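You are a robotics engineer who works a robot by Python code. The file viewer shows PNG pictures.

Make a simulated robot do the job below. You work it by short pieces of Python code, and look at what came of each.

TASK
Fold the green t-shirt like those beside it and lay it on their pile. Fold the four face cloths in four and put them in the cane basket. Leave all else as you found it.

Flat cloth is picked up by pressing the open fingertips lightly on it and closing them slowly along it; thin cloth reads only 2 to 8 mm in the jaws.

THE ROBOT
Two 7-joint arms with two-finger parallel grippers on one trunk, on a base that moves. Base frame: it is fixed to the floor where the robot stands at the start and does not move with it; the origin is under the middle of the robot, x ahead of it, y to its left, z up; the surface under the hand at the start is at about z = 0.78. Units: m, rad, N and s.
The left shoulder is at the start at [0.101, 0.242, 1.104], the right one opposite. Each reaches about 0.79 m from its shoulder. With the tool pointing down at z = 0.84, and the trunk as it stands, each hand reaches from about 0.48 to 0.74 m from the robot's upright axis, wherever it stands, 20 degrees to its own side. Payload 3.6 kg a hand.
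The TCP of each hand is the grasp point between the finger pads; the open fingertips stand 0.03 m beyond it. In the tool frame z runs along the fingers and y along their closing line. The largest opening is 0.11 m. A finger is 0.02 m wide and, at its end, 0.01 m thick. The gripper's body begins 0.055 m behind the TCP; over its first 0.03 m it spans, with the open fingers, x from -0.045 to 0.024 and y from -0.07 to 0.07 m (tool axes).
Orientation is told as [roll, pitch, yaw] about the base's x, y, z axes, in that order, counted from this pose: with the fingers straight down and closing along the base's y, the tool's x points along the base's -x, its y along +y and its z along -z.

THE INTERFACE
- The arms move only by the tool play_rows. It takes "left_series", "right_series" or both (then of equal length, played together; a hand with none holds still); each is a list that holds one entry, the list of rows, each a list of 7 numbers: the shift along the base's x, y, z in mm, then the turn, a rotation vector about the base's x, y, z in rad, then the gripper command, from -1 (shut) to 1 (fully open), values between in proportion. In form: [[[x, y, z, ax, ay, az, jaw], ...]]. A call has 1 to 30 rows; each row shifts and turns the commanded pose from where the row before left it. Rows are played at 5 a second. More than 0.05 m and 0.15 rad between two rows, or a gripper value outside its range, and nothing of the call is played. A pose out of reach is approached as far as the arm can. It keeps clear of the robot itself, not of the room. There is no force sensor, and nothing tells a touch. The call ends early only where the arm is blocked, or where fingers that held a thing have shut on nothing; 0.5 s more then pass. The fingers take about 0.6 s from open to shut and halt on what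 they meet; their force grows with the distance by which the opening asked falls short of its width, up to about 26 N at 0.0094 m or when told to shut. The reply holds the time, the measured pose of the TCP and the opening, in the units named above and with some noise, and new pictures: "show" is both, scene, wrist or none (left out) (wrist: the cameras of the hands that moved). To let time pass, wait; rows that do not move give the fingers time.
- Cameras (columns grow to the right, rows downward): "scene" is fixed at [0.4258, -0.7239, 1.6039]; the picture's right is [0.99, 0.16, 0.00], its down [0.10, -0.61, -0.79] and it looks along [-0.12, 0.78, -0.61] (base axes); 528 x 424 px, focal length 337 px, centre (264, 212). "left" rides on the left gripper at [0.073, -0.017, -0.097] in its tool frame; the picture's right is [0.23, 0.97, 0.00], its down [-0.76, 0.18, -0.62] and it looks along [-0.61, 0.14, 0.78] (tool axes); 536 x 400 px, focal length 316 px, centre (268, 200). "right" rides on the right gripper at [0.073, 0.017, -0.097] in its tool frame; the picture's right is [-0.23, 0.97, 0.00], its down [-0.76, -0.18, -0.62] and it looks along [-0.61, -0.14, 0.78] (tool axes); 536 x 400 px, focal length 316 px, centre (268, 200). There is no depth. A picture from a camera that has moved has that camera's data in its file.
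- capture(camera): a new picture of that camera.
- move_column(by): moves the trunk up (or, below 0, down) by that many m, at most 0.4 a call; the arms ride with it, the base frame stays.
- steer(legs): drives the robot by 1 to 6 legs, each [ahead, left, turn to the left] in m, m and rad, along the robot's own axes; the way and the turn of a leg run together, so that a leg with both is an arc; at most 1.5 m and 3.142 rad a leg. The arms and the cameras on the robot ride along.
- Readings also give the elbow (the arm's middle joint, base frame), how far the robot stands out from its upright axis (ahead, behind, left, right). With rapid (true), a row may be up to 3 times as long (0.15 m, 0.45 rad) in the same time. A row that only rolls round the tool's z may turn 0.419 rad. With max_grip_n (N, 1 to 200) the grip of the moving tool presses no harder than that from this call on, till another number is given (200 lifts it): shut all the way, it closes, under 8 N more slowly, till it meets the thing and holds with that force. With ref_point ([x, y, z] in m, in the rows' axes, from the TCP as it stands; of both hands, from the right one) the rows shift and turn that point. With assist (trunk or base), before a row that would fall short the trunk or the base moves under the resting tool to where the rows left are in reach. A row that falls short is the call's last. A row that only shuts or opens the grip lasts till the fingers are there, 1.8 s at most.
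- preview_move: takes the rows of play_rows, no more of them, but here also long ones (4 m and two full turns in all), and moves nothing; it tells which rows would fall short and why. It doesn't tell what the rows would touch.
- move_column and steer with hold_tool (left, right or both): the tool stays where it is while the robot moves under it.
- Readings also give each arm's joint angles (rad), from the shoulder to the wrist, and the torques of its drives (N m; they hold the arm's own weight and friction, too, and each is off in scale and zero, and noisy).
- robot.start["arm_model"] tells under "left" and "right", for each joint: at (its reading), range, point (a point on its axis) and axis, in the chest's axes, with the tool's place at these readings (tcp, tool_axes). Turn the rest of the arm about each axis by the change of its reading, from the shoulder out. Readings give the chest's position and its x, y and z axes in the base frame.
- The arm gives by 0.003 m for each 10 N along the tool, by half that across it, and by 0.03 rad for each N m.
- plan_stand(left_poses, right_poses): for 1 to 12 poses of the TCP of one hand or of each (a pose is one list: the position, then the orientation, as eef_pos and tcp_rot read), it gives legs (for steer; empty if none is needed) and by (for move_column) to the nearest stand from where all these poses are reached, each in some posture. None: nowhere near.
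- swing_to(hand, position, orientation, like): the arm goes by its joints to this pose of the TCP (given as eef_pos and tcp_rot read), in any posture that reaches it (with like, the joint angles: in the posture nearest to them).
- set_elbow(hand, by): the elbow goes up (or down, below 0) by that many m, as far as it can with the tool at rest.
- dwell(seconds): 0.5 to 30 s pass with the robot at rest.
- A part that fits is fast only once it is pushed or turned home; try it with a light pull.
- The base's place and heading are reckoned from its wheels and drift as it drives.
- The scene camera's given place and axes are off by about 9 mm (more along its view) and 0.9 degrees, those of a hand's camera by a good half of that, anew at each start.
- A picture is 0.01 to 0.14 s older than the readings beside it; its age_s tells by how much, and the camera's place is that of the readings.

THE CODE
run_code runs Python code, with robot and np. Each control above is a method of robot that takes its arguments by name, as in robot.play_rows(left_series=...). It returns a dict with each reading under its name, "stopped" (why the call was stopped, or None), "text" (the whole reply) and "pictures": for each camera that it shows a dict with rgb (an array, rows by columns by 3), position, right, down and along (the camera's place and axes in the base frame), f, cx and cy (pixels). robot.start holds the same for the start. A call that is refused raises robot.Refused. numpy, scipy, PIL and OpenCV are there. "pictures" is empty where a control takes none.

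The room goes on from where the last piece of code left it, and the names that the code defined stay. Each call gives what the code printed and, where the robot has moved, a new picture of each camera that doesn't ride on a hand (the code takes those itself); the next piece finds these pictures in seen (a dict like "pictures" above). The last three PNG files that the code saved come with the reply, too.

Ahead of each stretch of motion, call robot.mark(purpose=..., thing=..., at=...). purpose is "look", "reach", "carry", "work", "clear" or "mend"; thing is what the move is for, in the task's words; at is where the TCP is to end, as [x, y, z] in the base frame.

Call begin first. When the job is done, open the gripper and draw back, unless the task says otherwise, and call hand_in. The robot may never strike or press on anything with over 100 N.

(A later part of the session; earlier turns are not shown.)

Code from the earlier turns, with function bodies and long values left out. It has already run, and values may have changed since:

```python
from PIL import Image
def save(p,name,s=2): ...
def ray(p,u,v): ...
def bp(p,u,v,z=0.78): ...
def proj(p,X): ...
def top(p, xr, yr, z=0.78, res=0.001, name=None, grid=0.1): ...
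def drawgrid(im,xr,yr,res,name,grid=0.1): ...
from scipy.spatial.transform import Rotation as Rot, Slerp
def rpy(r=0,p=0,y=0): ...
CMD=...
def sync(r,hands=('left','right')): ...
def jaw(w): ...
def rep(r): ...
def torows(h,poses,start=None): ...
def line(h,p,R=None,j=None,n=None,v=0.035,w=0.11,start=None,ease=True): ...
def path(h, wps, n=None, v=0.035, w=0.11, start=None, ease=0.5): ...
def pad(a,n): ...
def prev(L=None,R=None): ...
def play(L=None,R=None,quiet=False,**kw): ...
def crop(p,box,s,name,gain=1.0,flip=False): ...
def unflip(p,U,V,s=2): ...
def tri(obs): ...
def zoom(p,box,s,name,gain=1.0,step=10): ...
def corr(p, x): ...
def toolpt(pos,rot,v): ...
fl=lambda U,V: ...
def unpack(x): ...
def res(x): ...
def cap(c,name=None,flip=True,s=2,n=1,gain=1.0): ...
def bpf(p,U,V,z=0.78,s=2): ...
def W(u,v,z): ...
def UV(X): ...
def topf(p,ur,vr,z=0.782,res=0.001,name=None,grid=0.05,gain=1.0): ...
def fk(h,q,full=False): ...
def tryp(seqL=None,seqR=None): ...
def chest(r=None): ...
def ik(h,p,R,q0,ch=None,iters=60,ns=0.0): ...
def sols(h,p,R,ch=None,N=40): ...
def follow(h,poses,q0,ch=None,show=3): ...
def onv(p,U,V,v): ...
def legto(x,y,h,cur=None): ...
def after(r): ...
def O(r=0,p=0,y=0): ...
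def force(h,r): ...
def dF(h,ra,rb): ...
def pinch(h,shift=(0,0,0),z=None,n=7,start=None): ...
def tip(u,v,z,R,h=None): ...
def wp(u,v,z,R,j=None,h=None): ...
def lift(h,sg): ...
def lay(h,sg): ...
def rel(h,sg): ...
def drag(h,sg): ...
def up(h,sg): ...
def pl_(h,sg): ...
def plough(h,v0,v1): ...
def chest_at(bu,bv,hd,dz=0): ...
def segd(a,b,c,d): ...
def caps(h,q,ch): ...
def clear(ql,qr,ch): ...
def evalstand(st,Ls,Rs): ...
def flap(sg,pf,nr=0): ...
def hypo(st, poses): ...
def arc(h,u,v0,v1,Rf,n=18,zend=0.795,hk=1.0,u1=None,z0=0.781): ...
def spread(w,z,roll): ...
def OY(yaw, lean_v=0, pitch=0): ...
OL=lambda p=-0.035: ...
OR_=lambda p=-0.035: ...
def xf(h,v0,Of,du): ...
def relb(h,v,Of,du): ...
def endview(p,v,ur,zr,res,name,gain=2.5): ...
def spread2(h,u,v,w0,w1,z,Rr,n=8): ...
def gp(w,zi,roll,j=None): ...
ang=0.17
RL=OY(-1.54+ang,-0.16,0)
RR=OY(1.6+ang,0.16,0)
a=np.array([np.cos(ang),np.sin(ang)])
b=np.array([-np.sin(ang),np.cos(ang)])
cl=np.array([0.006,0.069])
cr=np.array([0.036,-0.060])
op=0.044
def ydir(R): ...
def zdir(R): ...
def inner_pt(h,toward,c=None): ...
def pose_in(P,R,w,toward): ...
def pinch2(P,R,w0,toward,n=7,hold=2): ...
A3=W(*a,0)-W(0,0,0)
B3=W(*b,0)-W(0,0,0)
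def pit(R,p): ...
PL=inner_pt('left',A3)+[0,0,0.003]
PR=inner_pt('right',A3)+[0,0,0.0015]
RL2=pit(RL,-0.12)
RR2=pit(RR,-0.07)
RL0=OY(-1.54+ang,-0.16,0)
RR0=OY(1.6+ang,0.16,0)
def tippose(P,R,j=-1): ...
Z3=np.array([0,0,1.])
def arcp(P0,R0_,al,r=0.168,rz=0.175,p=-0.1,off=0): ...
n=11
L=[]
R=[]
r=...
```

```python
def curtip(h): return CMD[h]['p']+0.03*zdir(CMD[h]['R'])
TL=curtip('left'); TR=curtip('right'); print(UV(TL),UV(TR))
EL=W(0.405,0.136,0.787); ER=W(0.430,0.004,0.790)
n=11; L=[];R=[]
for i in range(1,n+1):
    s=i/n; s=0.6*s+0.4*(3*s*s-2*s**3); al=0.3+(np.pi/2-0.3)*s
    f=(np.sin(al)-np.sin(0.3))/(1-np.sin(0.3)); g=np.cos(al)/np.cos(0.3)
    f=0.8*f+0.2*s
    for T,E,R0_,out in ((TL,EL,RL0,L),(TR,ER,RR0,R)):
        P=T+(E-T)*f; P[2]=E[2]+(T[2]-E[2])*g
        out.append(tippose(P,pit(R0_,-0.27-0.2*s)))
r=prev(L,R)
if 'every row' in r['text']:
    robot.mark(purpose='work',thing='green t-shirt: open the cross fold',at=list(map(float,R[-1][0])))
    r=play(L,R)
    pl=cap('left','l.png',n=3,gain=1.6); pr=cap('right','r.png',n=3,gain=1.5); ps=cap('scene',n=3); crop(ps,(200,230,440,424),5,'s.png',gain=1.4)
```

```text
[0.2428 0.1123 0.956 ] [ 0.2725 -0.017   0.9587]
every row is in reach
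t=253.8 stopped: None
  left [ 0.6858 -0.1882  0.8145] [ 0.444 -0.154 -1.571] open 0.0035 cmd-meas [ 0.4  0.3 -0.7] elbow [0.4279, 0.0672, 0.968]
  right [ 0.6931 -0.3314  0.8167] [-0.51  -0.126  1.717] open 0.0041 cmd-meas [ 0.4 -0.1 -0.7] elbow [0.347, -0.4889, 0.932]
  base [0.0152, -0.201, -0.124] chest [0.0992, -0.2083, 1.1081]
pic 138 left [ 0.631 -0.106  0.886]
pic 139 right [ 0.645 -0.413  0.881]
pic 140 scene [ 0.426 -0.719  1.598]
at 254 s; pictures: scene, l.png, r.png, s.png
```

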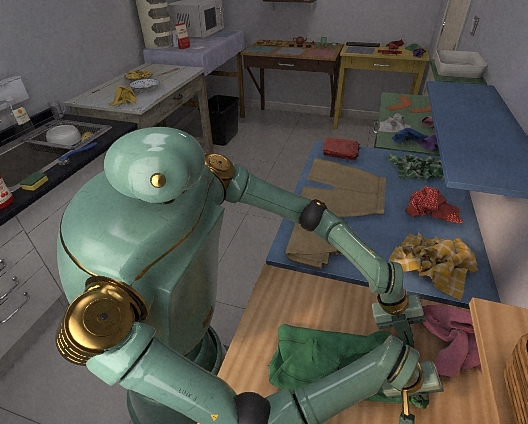

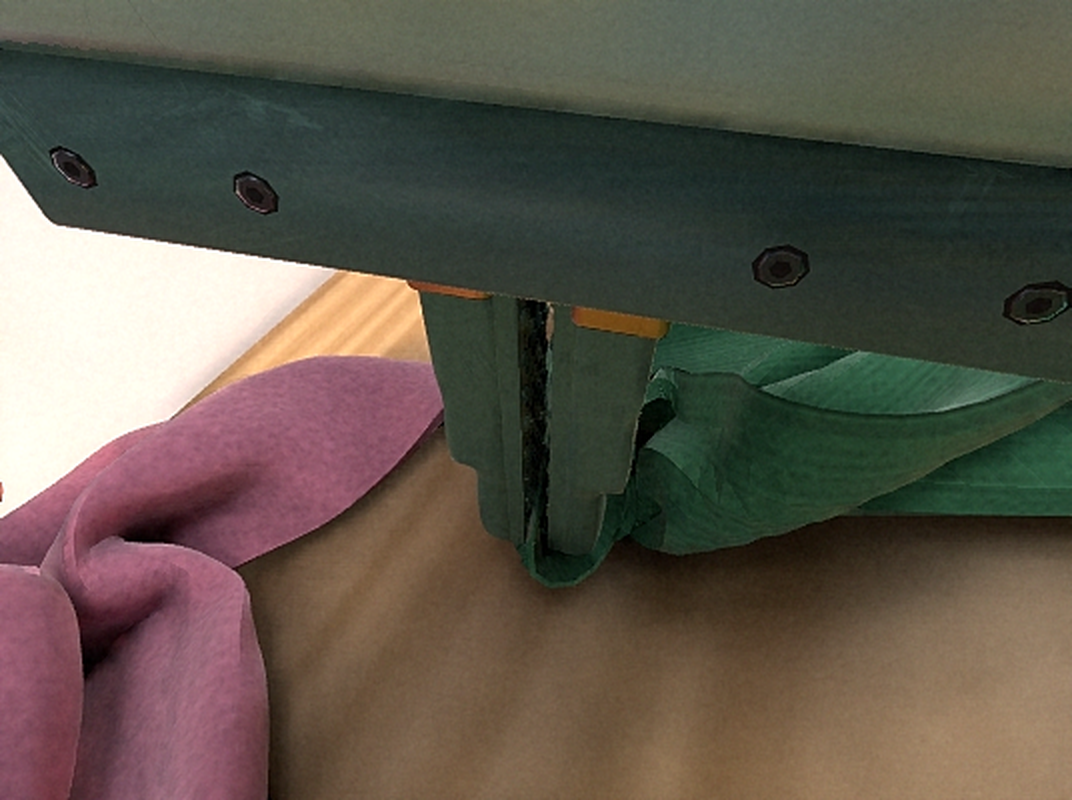

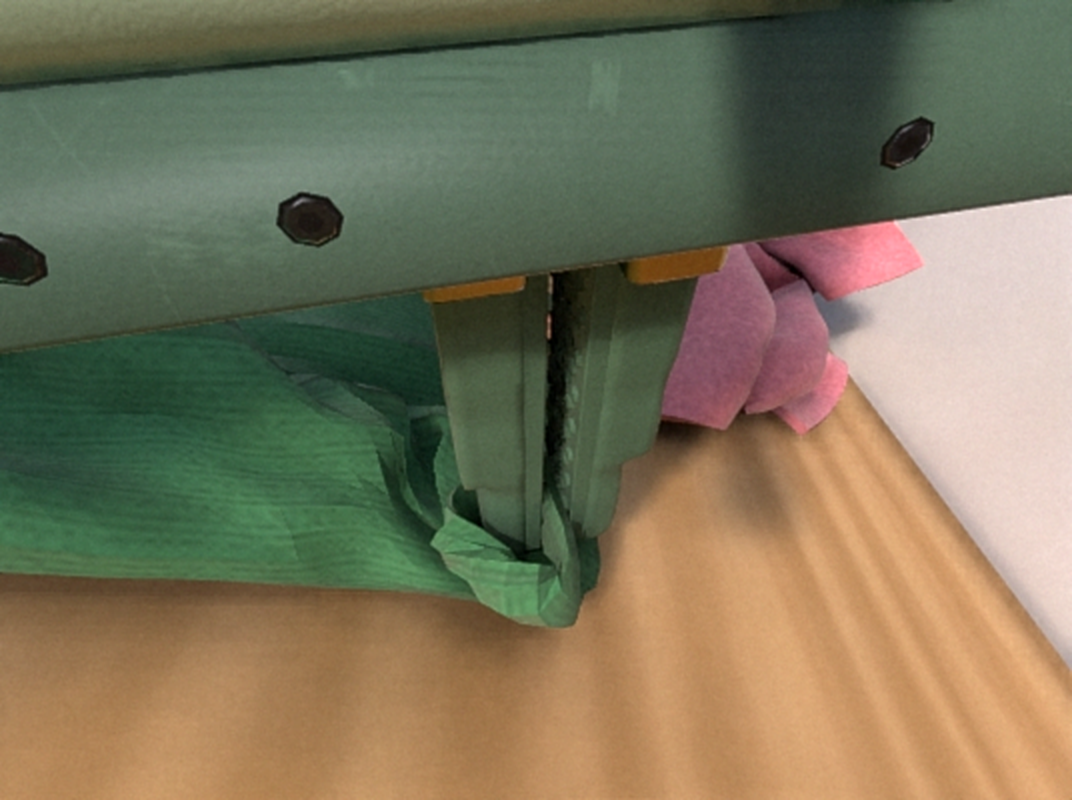

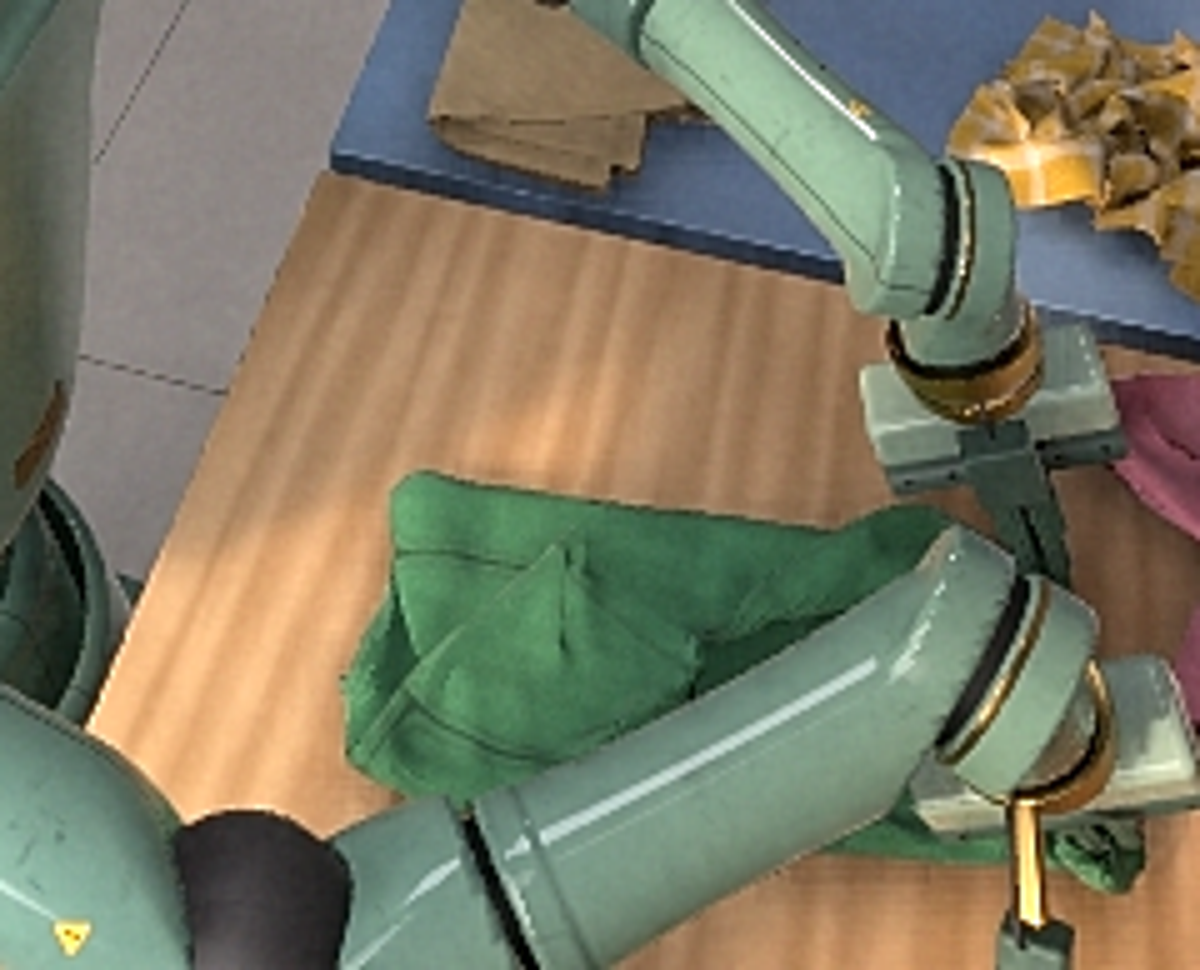

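```python
def release(h,dirv,w=0.022,on=0.03,dz=0.0,n1=2,n2=4):
    P=curtip(h); R_=CMD[h]['R']; out=[]
    for i in range(1,n1+1): out.append(pose_in(P+Z3*dz*i/n1,R_,0.004+(w-0.004)*i/n1,-dirv))
    for i in range(1,n2+1): out.append(pose_in(P+Z3*dz+dirv*on*i/n2,R_,w,-dirv))
    return out
L=release('left',A3,dz=0.001); R=release('right',A3,dz=0.001)
L+=path('left',[wp(0.42,0.15,0.84,pit(RL0,-0.4),jaw(0.04)),wp(0.30,0.24,0.93,pit(RL0,0.0),jaw(0.11))],n=10,start=L[-1])
R+=path('right',[wp(0.44,-0.01,0.84,pit(RR0,-0.4),jaw(0.04)),wp(0.33,-0.12,0.93,pit(RR0,0.0),jaw(0.11))],n=10,start=R[-1])
r=prev(L,R)
if 'every row' in r['text']:
    robot.mark(purpose='clear',thing='green t-shirt hem',at=list(map(float,R[-1][0])))
    r=play(L,R)
    pl=cap('left','l.png',n=3,gain=1.6); pr=cap('right','r.png',n=3,gain=1.5); ps=cap('scene',n=3); crop(ps,(200,230,440,424),5,'s.png',gain=1.4)
```

```text
every row is in reach
t=257.5 stopped: None
  left [ 0.6081 -0.0715  0.9592] [-0.029 -0.159 -1.489] open 0.11 cmd-meas [0.4 0.5 0.4] elbow [0.4271, 0.1657, 1.061]
  right [ 0.5923 -0.4422  0.9593] [-0.029 -0.161  1.648] open 0.11 cmd-meas [-0.1  0.8  0.3] elbow [0.355, -0.598, 1.0291]
  base [0.0152, -0.201, -0.124] chest [0.1, -0.2084, 1.1076]
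pic 141 left [0.59  0.012 1.046]
pic 142 right [ 0.579 -0.523  1.04 ]
pic 143 scene [ 0.426 -0.719  1.598]
at 258 s; pictures: scene, l.png, r.png, s.png
```

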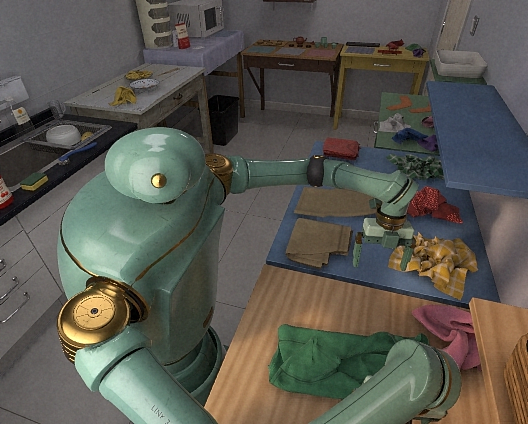

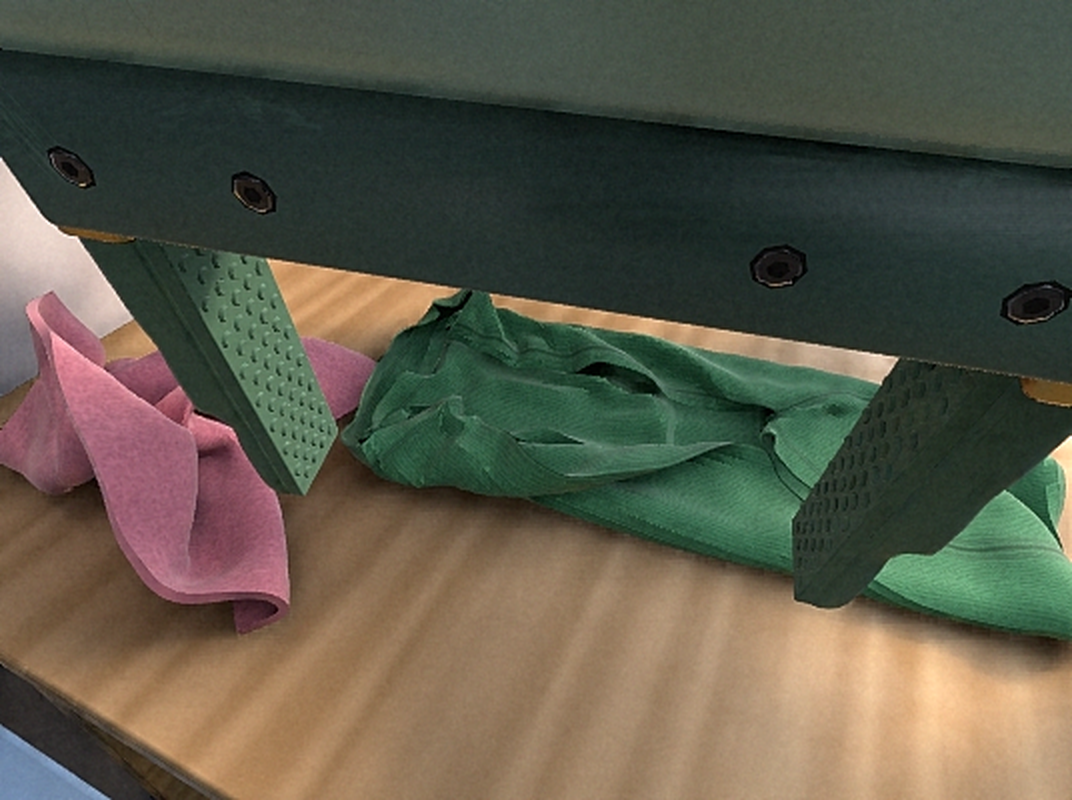

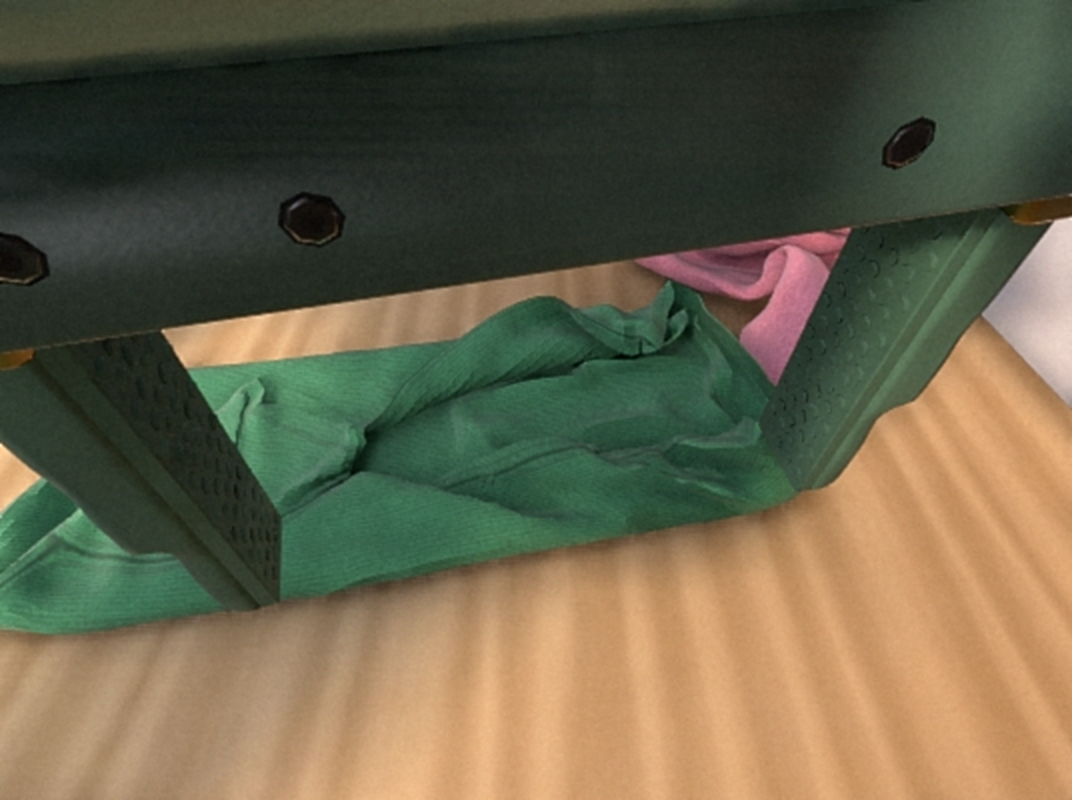

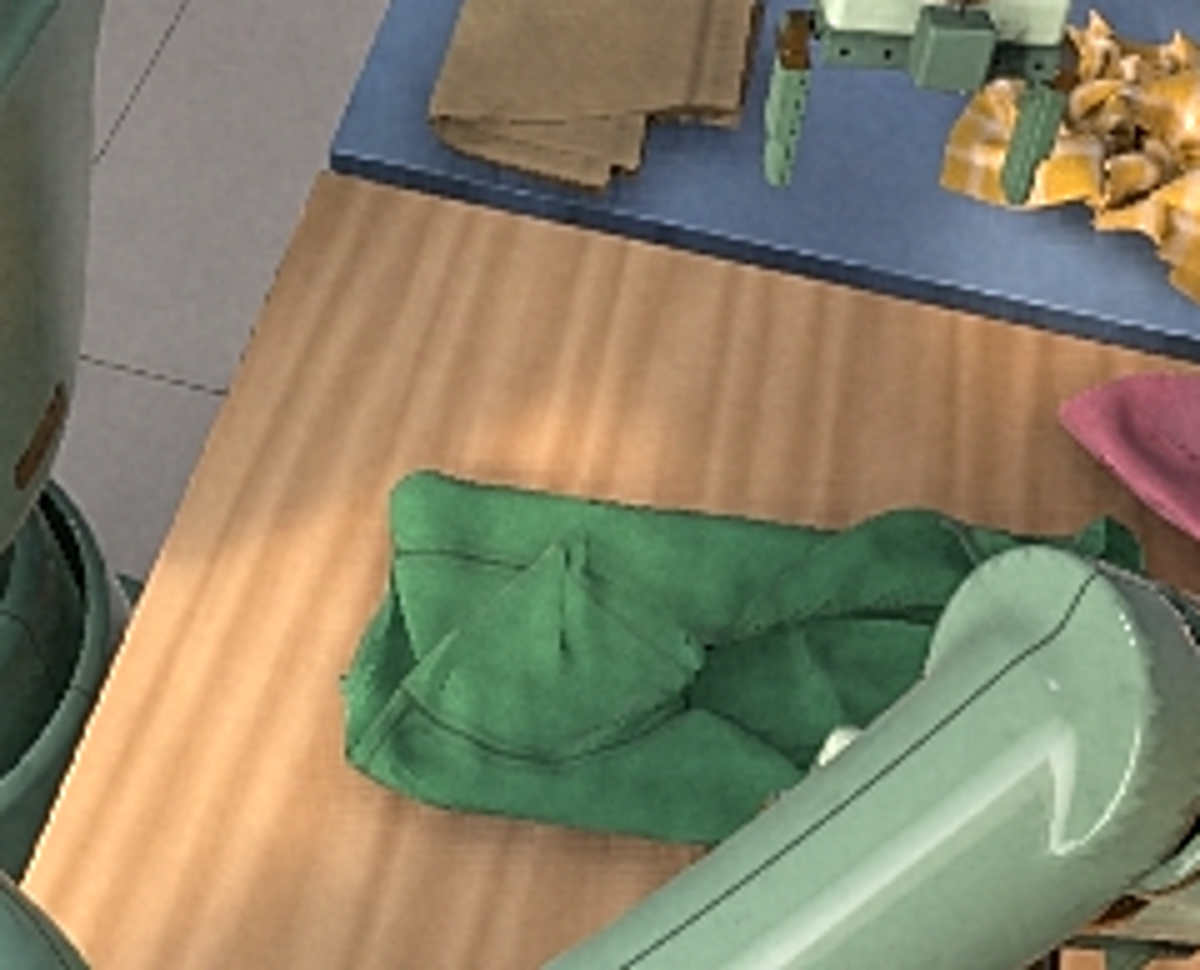

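```python
pl=cap('left',n=8); pr=cap('right',n=8)
crop(pl,(536-400,400-275,536-160,400-135),5,'a.png',gain=2.4,flip=True)
crop(pr,(536-410,400-290,536-160,400-130),5,'b.png',gain=2.2,flip=True)
a_=topf(pr,(0.03,0.53),(-0.10,0.22),z=0.785,res=0.0005,name='t1.png',grid=0.02,gain=2.0)
b_=topf(pl,(0.03,0.53),(-0.10,0.22),z=0.785,res=0.0005,name='t2.png',grid=0.02,gain=2.2)
im=Image.new('RGB',(1280,1000)); im.paste(Image.open('t2.png'),(0,0)); im.paste(Image.open('t1.png'),(640,0)); im.save('c.png')
import os; os.remove('t1.png'); os.remove('t2.png')
Image.open('a.png').save('a.png'); Image.open('b.png').save('b.png'); im.save('c.png')
```

```text
pic 144 left [0.59  0.012 1.046]
pic 145 right [ 0.579 -0.523  1.04 ]
at 258 s; pictures: a.png, b.png, c.png
```

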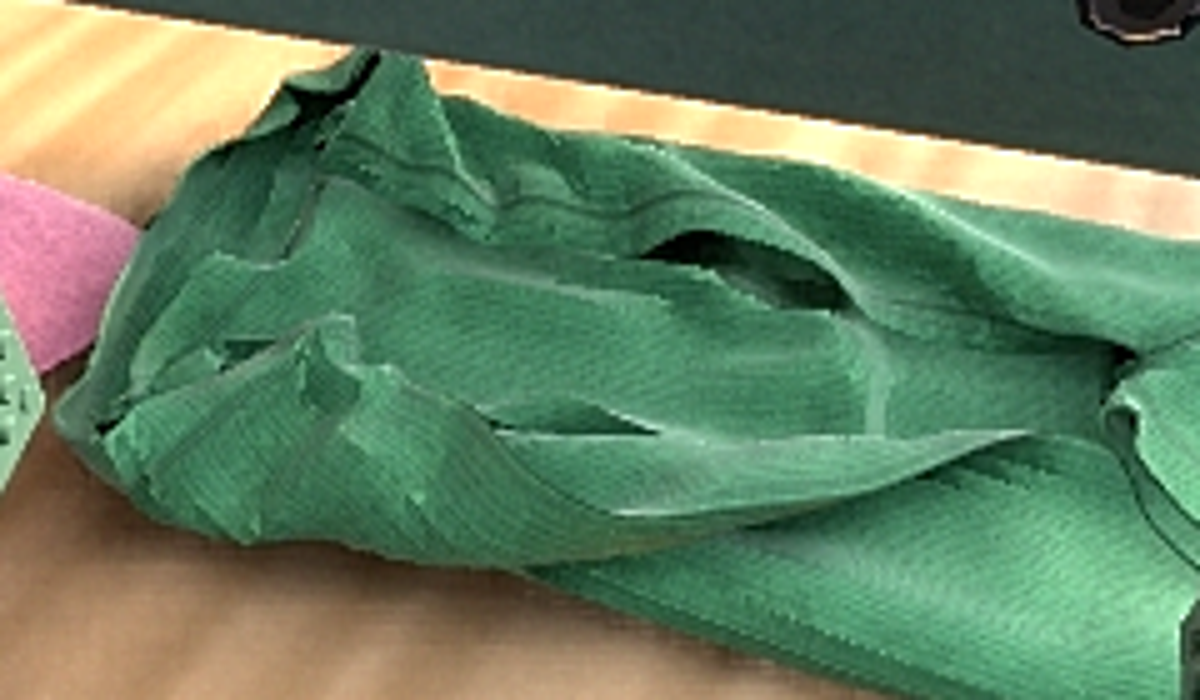

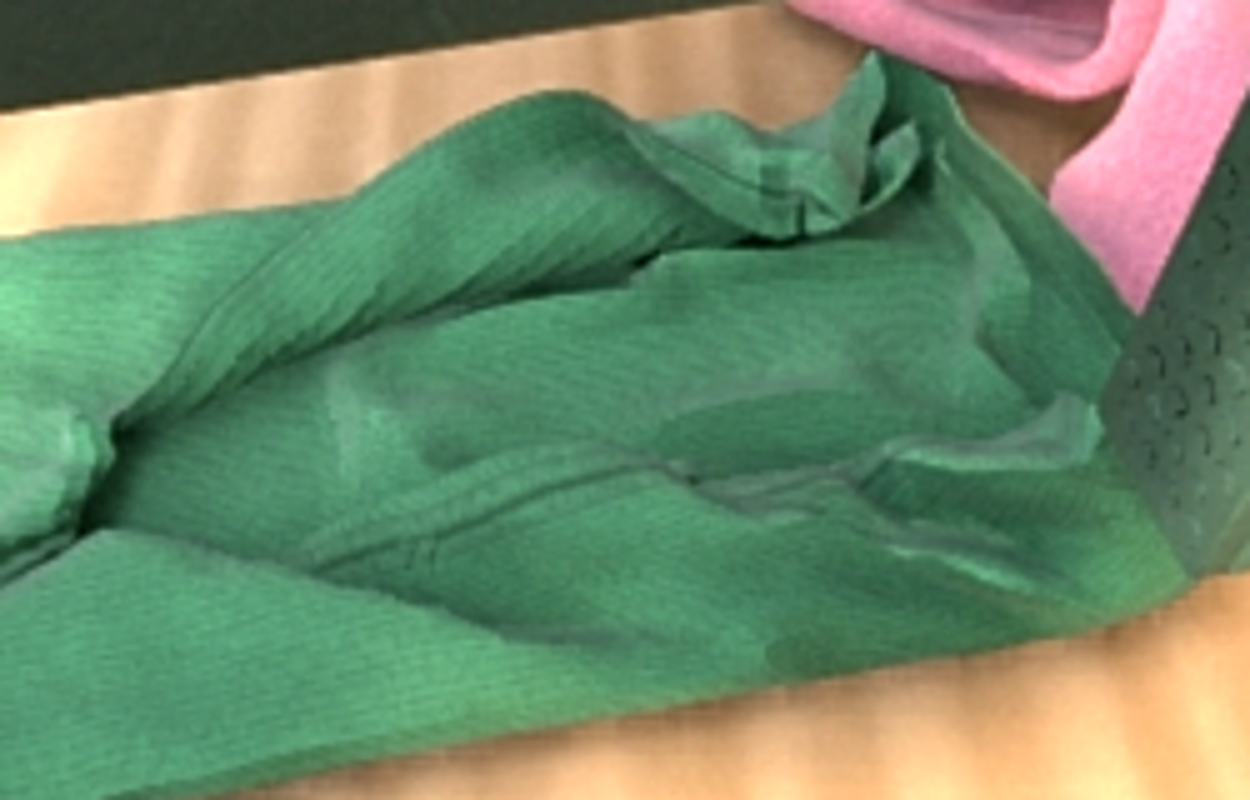

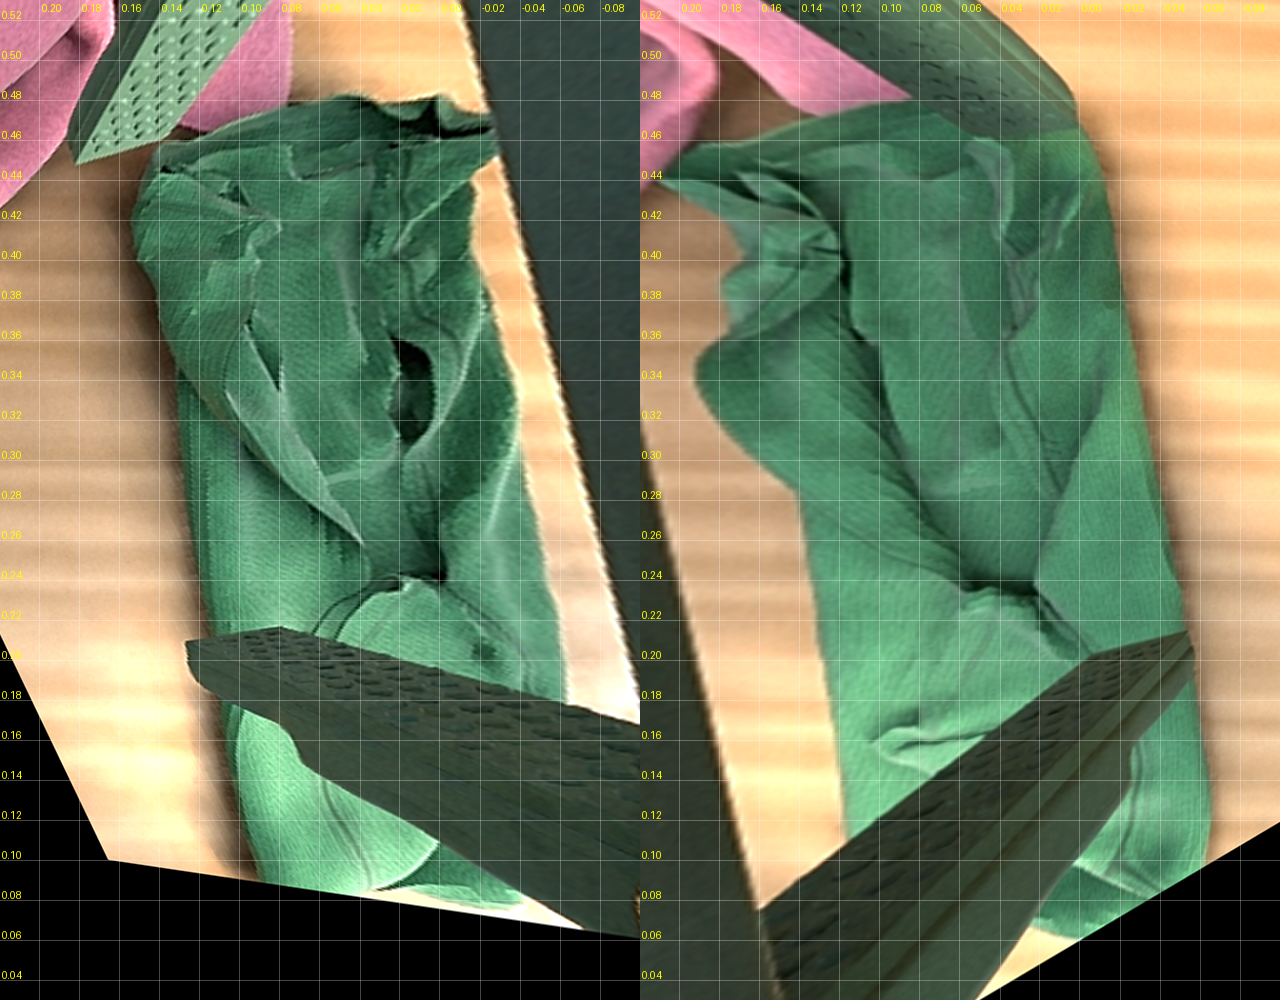

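```python
fa=lambda x,y:(536-(160+x/5),400-(135+y/5)); fb=lambda x,y:(536-(160+x/5),400-(130+y/5))
for nm,pa,pb in [('Lcorner',(335,325),(800,225)),('Lpeak',(110,440),(875,52)),('Lridge',(620,515),(560,92)),('Rcorner',(325,165),(1090,410)),('Rcorner2',(390,52),(1090,410)),('Rarch',(700,210),(600,450)),('armpit',(1120,355),(95,530)),('hemL',(58,420),(940,90)),('seamR',(490,220),(860,480))]:
    X,e=tri([(pl,*fa(*pa)),(pr,*fb(*pb))]); print(nm,UV(X).round(3),e)
```

```text
Lcorner [0.402 0.102 0.804] [array([-3.1, -1.9]), array([-3. ,  1.3])]
Lpeak [0.425 0.16  0.814] [array([1.5, 1.1]), array([ 1.2, -0.7])]
Lridge [0.333 0.135 0.819] [array([7.5, 3.5]), array([ 6. , -1.3])]
Rcorner [0.45  0.039 0.795] [array([2.5, 2.1]), array([ 3.6, -1.7])]
Rcorner2 [0.441 0.017 0.818] [array([1. , 0.8]), array([ 1.6, -0.8])]
Rarch [0.346 0.024 0.805] [array([-1.5, -0.6]), array([-1.8,  0.4])]
armpit [0.242 0.013 0.796] [array([-1.6, -0.1]), array([-1.8, -0.1])]
hemL [0.443 0.154 0.806] [array([1.2, 1. ]), array([ 1.1, -0.6])]
seamR [0.402 0.03  0.786] [array([0.2, 0.2]), array([ 0.3, -0.1])]
at 258 s; pictures: none, as the robot has not moved
```

```python
c0=np.array([0.085,0.02]); h0=0.155; c1=np.array([0.018,-0.02]); h1=-0.01
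def rig(pt,s):
    h=(h1-h0)*s; c,s_=np.cos(h),np.sin(h); d=np.array(pt)-c0
    return c0+(c1-c0)*s+np.array([c*d[0]-s_*d[1],s_*d[0]+c*d[1]]),h
pL=(0.15,0.045); pR=(0.355,0.068)
def RLs(dh): return OY(-1.415+dh,-0.25,0.0)
def RRs(dh): return OY(1.725+dh,0.2,-0.1)
jl=jaw(0.06); jr=jaw(0.04)
L=path('left',[wp(*pL,0.85,RLs(0),jl,'left'),wp(*pL,0.805,RLs(0),jl,'left')],n=11)
R=path('right',[wp(*pR,0.86,RRs(0),jr,'right'),wp(*pR,0.80,RRs(0),jr,'right')],n=11)
L+=line('left',tip(*pL,0.788,RLs(0),'left'),n=3,start=L[-1]); R+=line('right',tip(*pR,0.782,RRs(0),'right'),n=3,start=R[-1])
L2=[];R2=[]
for i in range(1,9):
    s=i/8; s=0.5*s+0.5*(3*s*s-2*s**3)
    q,dh=rig(pL,s); L2.append(wp(*q,0.788,RLs(dh),jl,'left')); q,dh=rig(pR,s); R2.append(wp(*q,0.782,RRs(dh),jr,'right'))
r=prev(L+L2,R+R2)
```

```text
every row is in reach
at 258 s; pictures: scene
```

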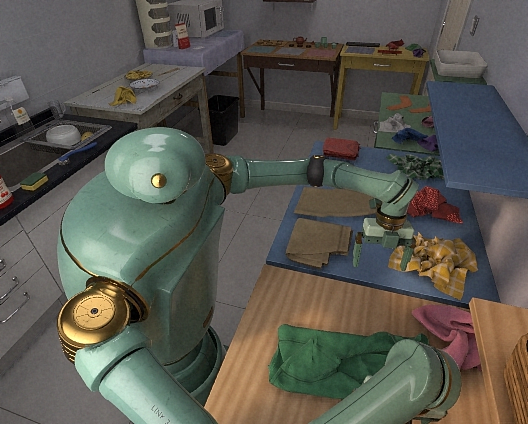

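```python
robot.mark(purpose='reach',thing='green t-shirt',at=list(map(float,R[-1][0])))
r=play(L,R)
pl=cap('left','l.png',n=3,gain=1.6); pr=cap('right','r.png',n=3,gain=1.6)
```

```text
t=260.8 stopped: None
  left [ 0.4356 -0.2437  0.817 ] [-0.04  -0.249 -1.532] open 0.06 cmd-meas [ 0.1  0.5 -0.3] elbow [0.4149, 0.087, 0.95]
  right [ 0.6375 -0.2597  0.8146] [-0.129 -0.183  1.62 ] open 0.04 cmd-meas [-0.1  0.9 -1. ] elbow [0.3701, -0.447, 0.967]
  base [0.0152, -0.201, -0.124] chest [0.0995, -0.2083, 1.1079]
pic 146 left [ 0.422 -0.152  0.896]
pic 147 right [ 0.613 -0.342  0.891]
at 261 s; pictures: scene, l.png, r.png
```

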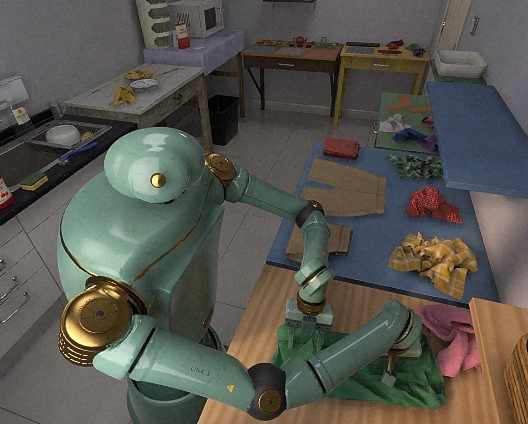

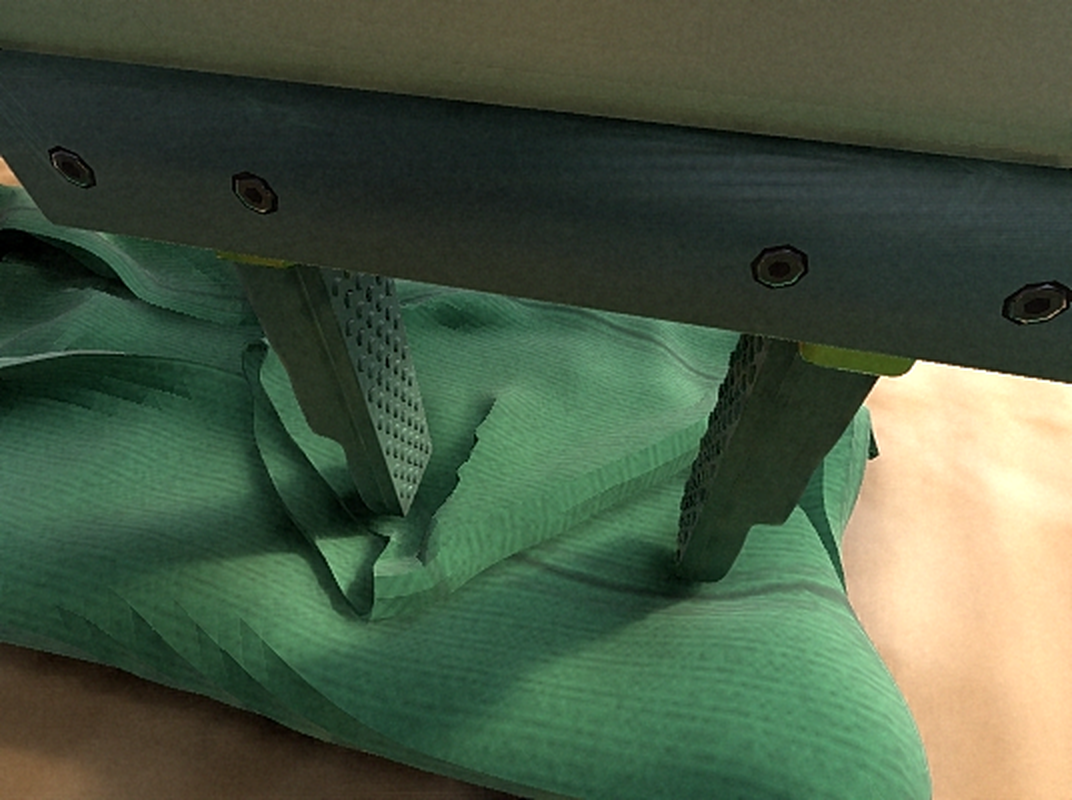

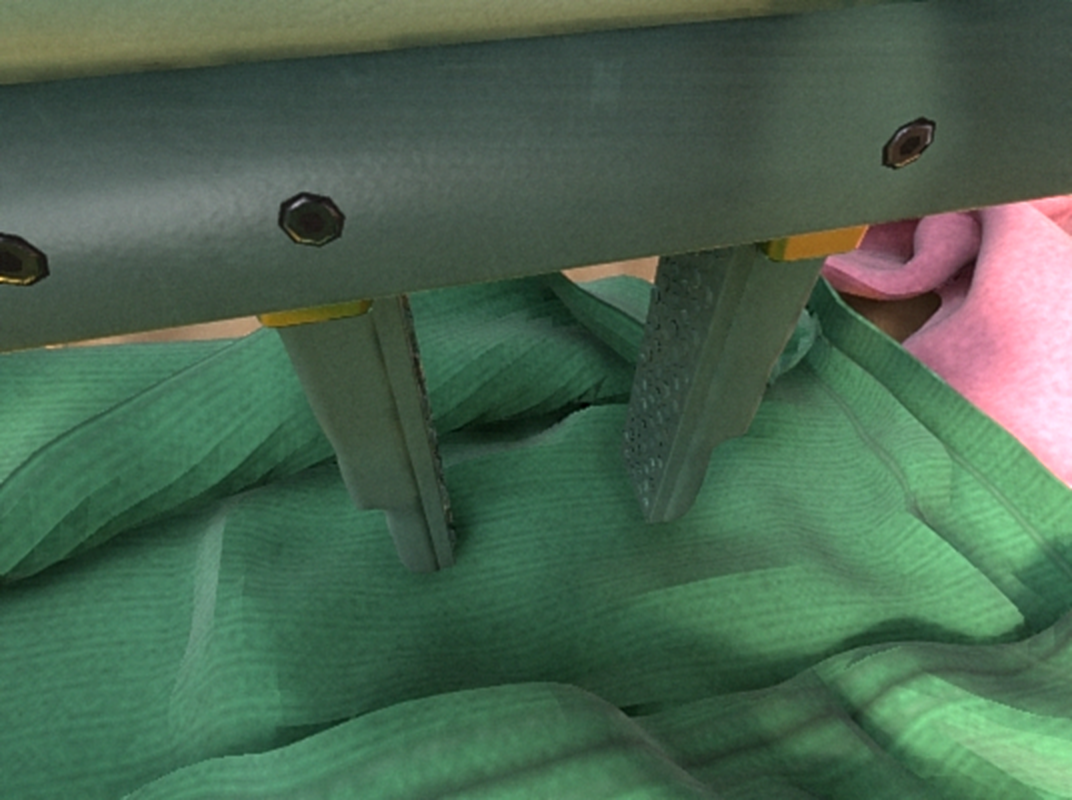

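```python
L2=[wp(*pL,0.7855,RLs(0),jl,'left')];R2=[wp(*pR,0.7813,RRs(0),jr,'right')]
for i in range(1,9):
    s=i/8; s=0.5*s+0.5*(3*s*s-2*s**3)
    q,dh=rig(pL,s); L2.append(wp(*q,0.7855,RLs(dh),jl,'left')); q,dh=rig(pR,s); R2.append(wp(*q,0.7813,RRs(dh),jr,'right'))
robot.mark(purpose='work',thing='green t-shirt: slide square',at=list(map(float,R2[-1][0])))
r=play(L2,R2)
pl=cap('left','l.png',n=3,gain=1.6); pr=cap('right','r.png',n=3,gain=1.6); ps=cap('scene',n=3); crop(ps,(200,230,440,424),5,'s.png',gain=1.4)
```

```text
t=263.1 stopped: None
  left [ 0.3658 -0.2859  0.8153] [ 0.005 -0.252 -1.703] open 0.0601 cmd-meas [ 0.2  0.  -1.1] elbow [0.415, 0.041, 0.9389]
  right [ 0.5647 -0.3356  0.8148] [-0.1   -0.204  1.456] open 0.0399 cmd-meas [-0.2  0.3 -1.9] elbow [0.3241, -0.5459, 0.92]
  base [0.0152, -0.201, -0.124] chest [0.0993, -0.2082, 1.108]
pic 148 left [ 0.363 -0.192  0.894]
pic 149 right [ 0.529 -0.415  0.89 ]
pic 150 scene [ 0.426 -0.719  1.598]
at 263 s; pictures: scene, l.png, r.png, s.png
```

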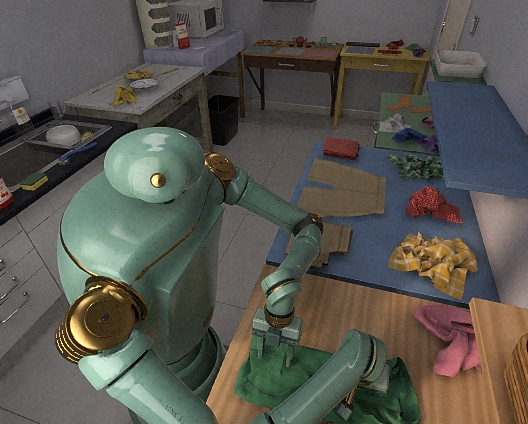

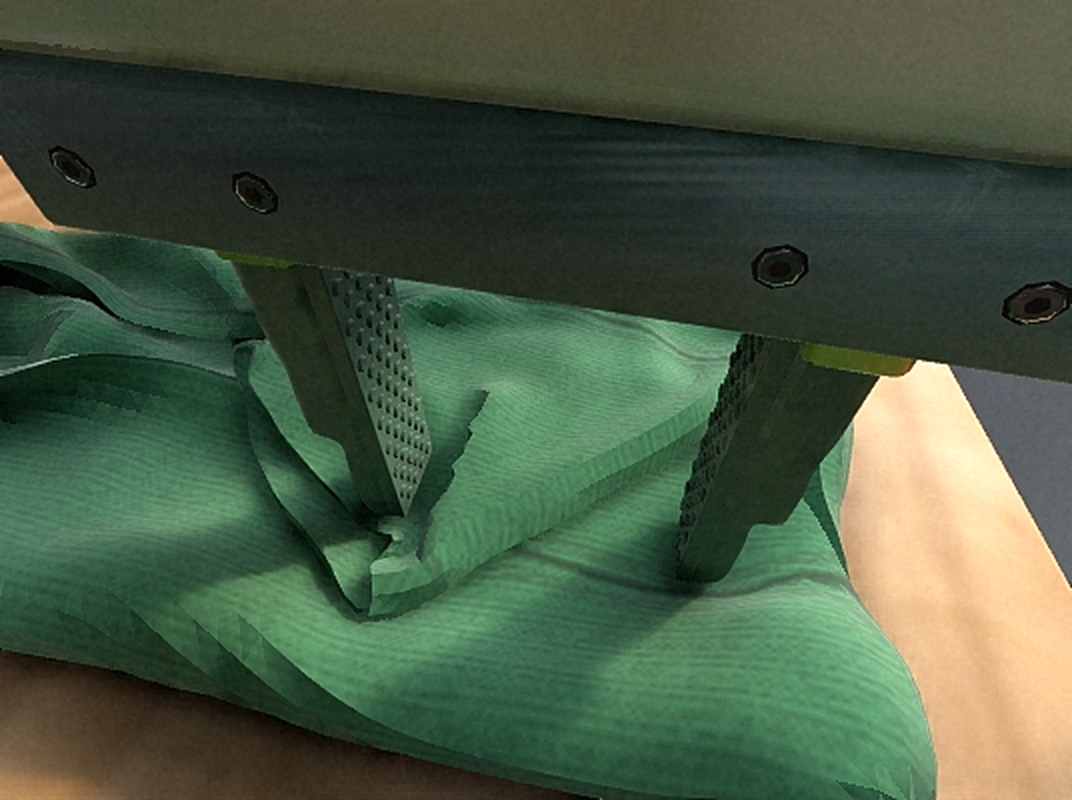

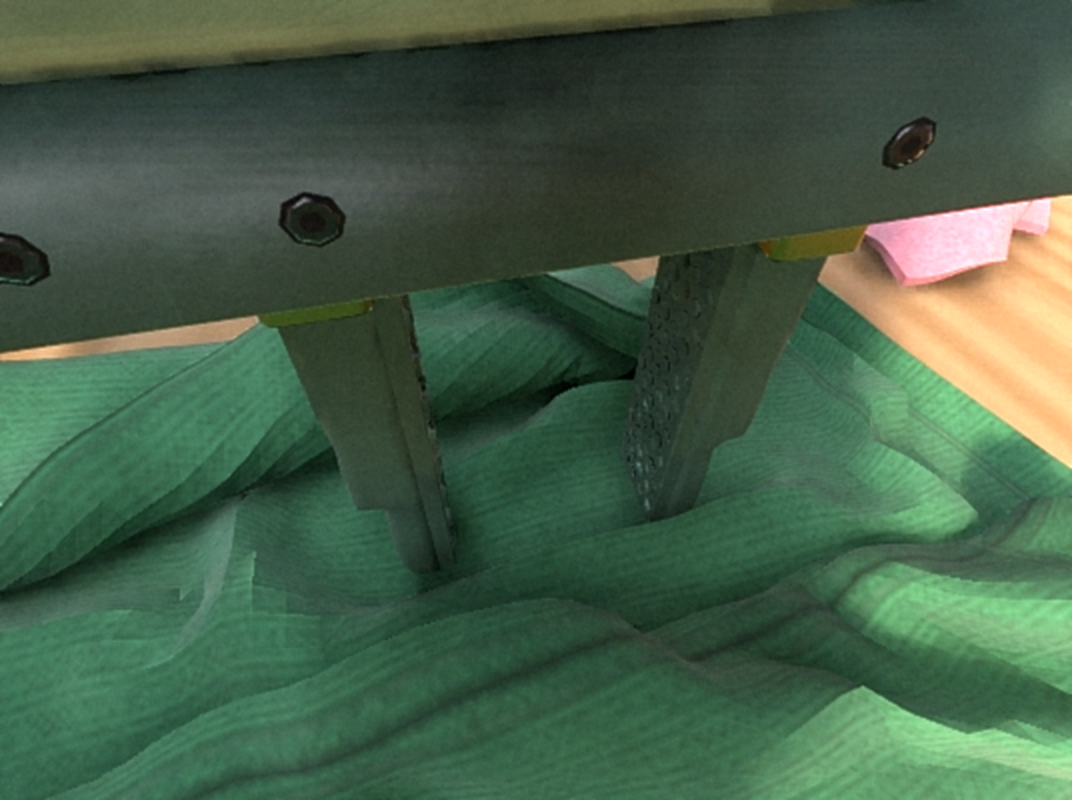

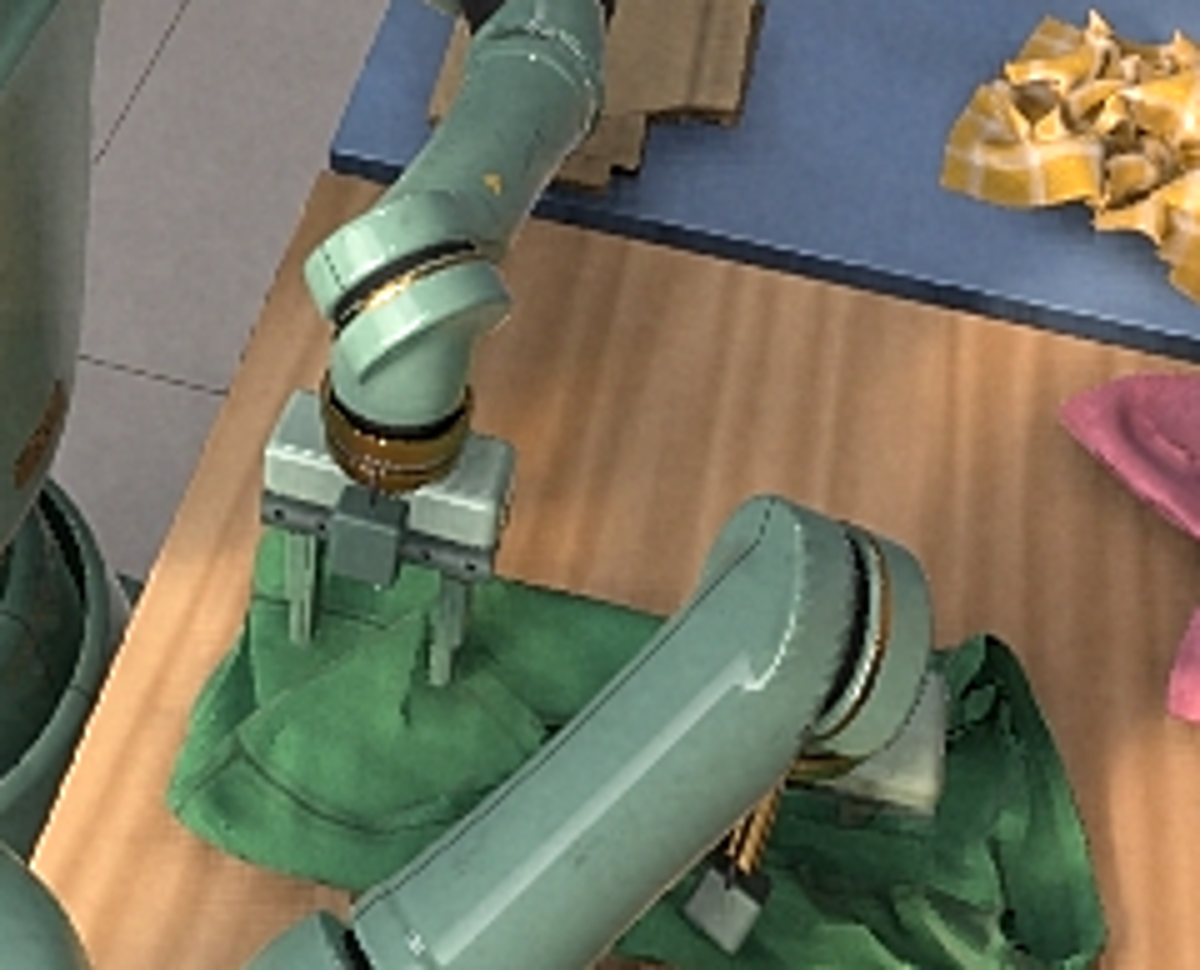

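```python
RL=OY(-1.57,-0.16,-0.1); RR=OY(1.57,0.16,-0.1)
tl=UV(curtip('left')); tr=UV(curtip('right'))
L=path('left',[wp(tl[0],tl[1]+0.01,0.83,CMD['left']['R'],jaw(0.06)),wp(0.2,0.07,0.87,RL,jaw(0.08)),wp(0.335,0.06,0.87,RL,jaw(0.09))],n=13)
R=path('right',[wp(tr[0],tr[1]-0.005,0.84,CMD['right']['R'],jaw(0.04)),wp(0.35,-0.10,0.87,RR,jaw(0.09))],n=9)
r=prev(L,R)
if 'every row' in r['text']:
    robot.mark(purpose='reach',thing='green t-shirt hem corners',at=list(map(float,R[-1][0])))
    r=play(L,R)
    pl=cap('left','l.png',n=6,gain=1.9); pr=cap('right','r.png',n=6,gain=1.9); ps=cap('scene',n=3); crop(ps,(200,230,440,424),5,'s.png',gain=1.4)
```

```text
every row is in reach
t=266.2 stopped: None
  left [ 0.6178 -0.254   0.8999] [ 0.098 -0.155 -1.714] open 0.0902 cmd-meas [ 0.   0.4 -0.4] elbow [0.451, 0.0162, 1.0251]
  right [ 0.6121 -0.4245  0.899 ] [-0.105 -0.162  1.459] open 0.0899 cmd-meas [-0.5  0.8  0.5] elbow [0.348, -0.5769, 0.9829]
  base [0.0152, -0.201, -0.124] chest [0.0994, -0.2083, 1.1084]
pic 151 left [ 0.606 -0.167  0.985]
pic 152 right [ 0.576 -0.5    0.977]
pic 153 scene [ 0.426 -0.719  1.598]
at 266 s; pictures: scene, l.png, r.png, s.png
```

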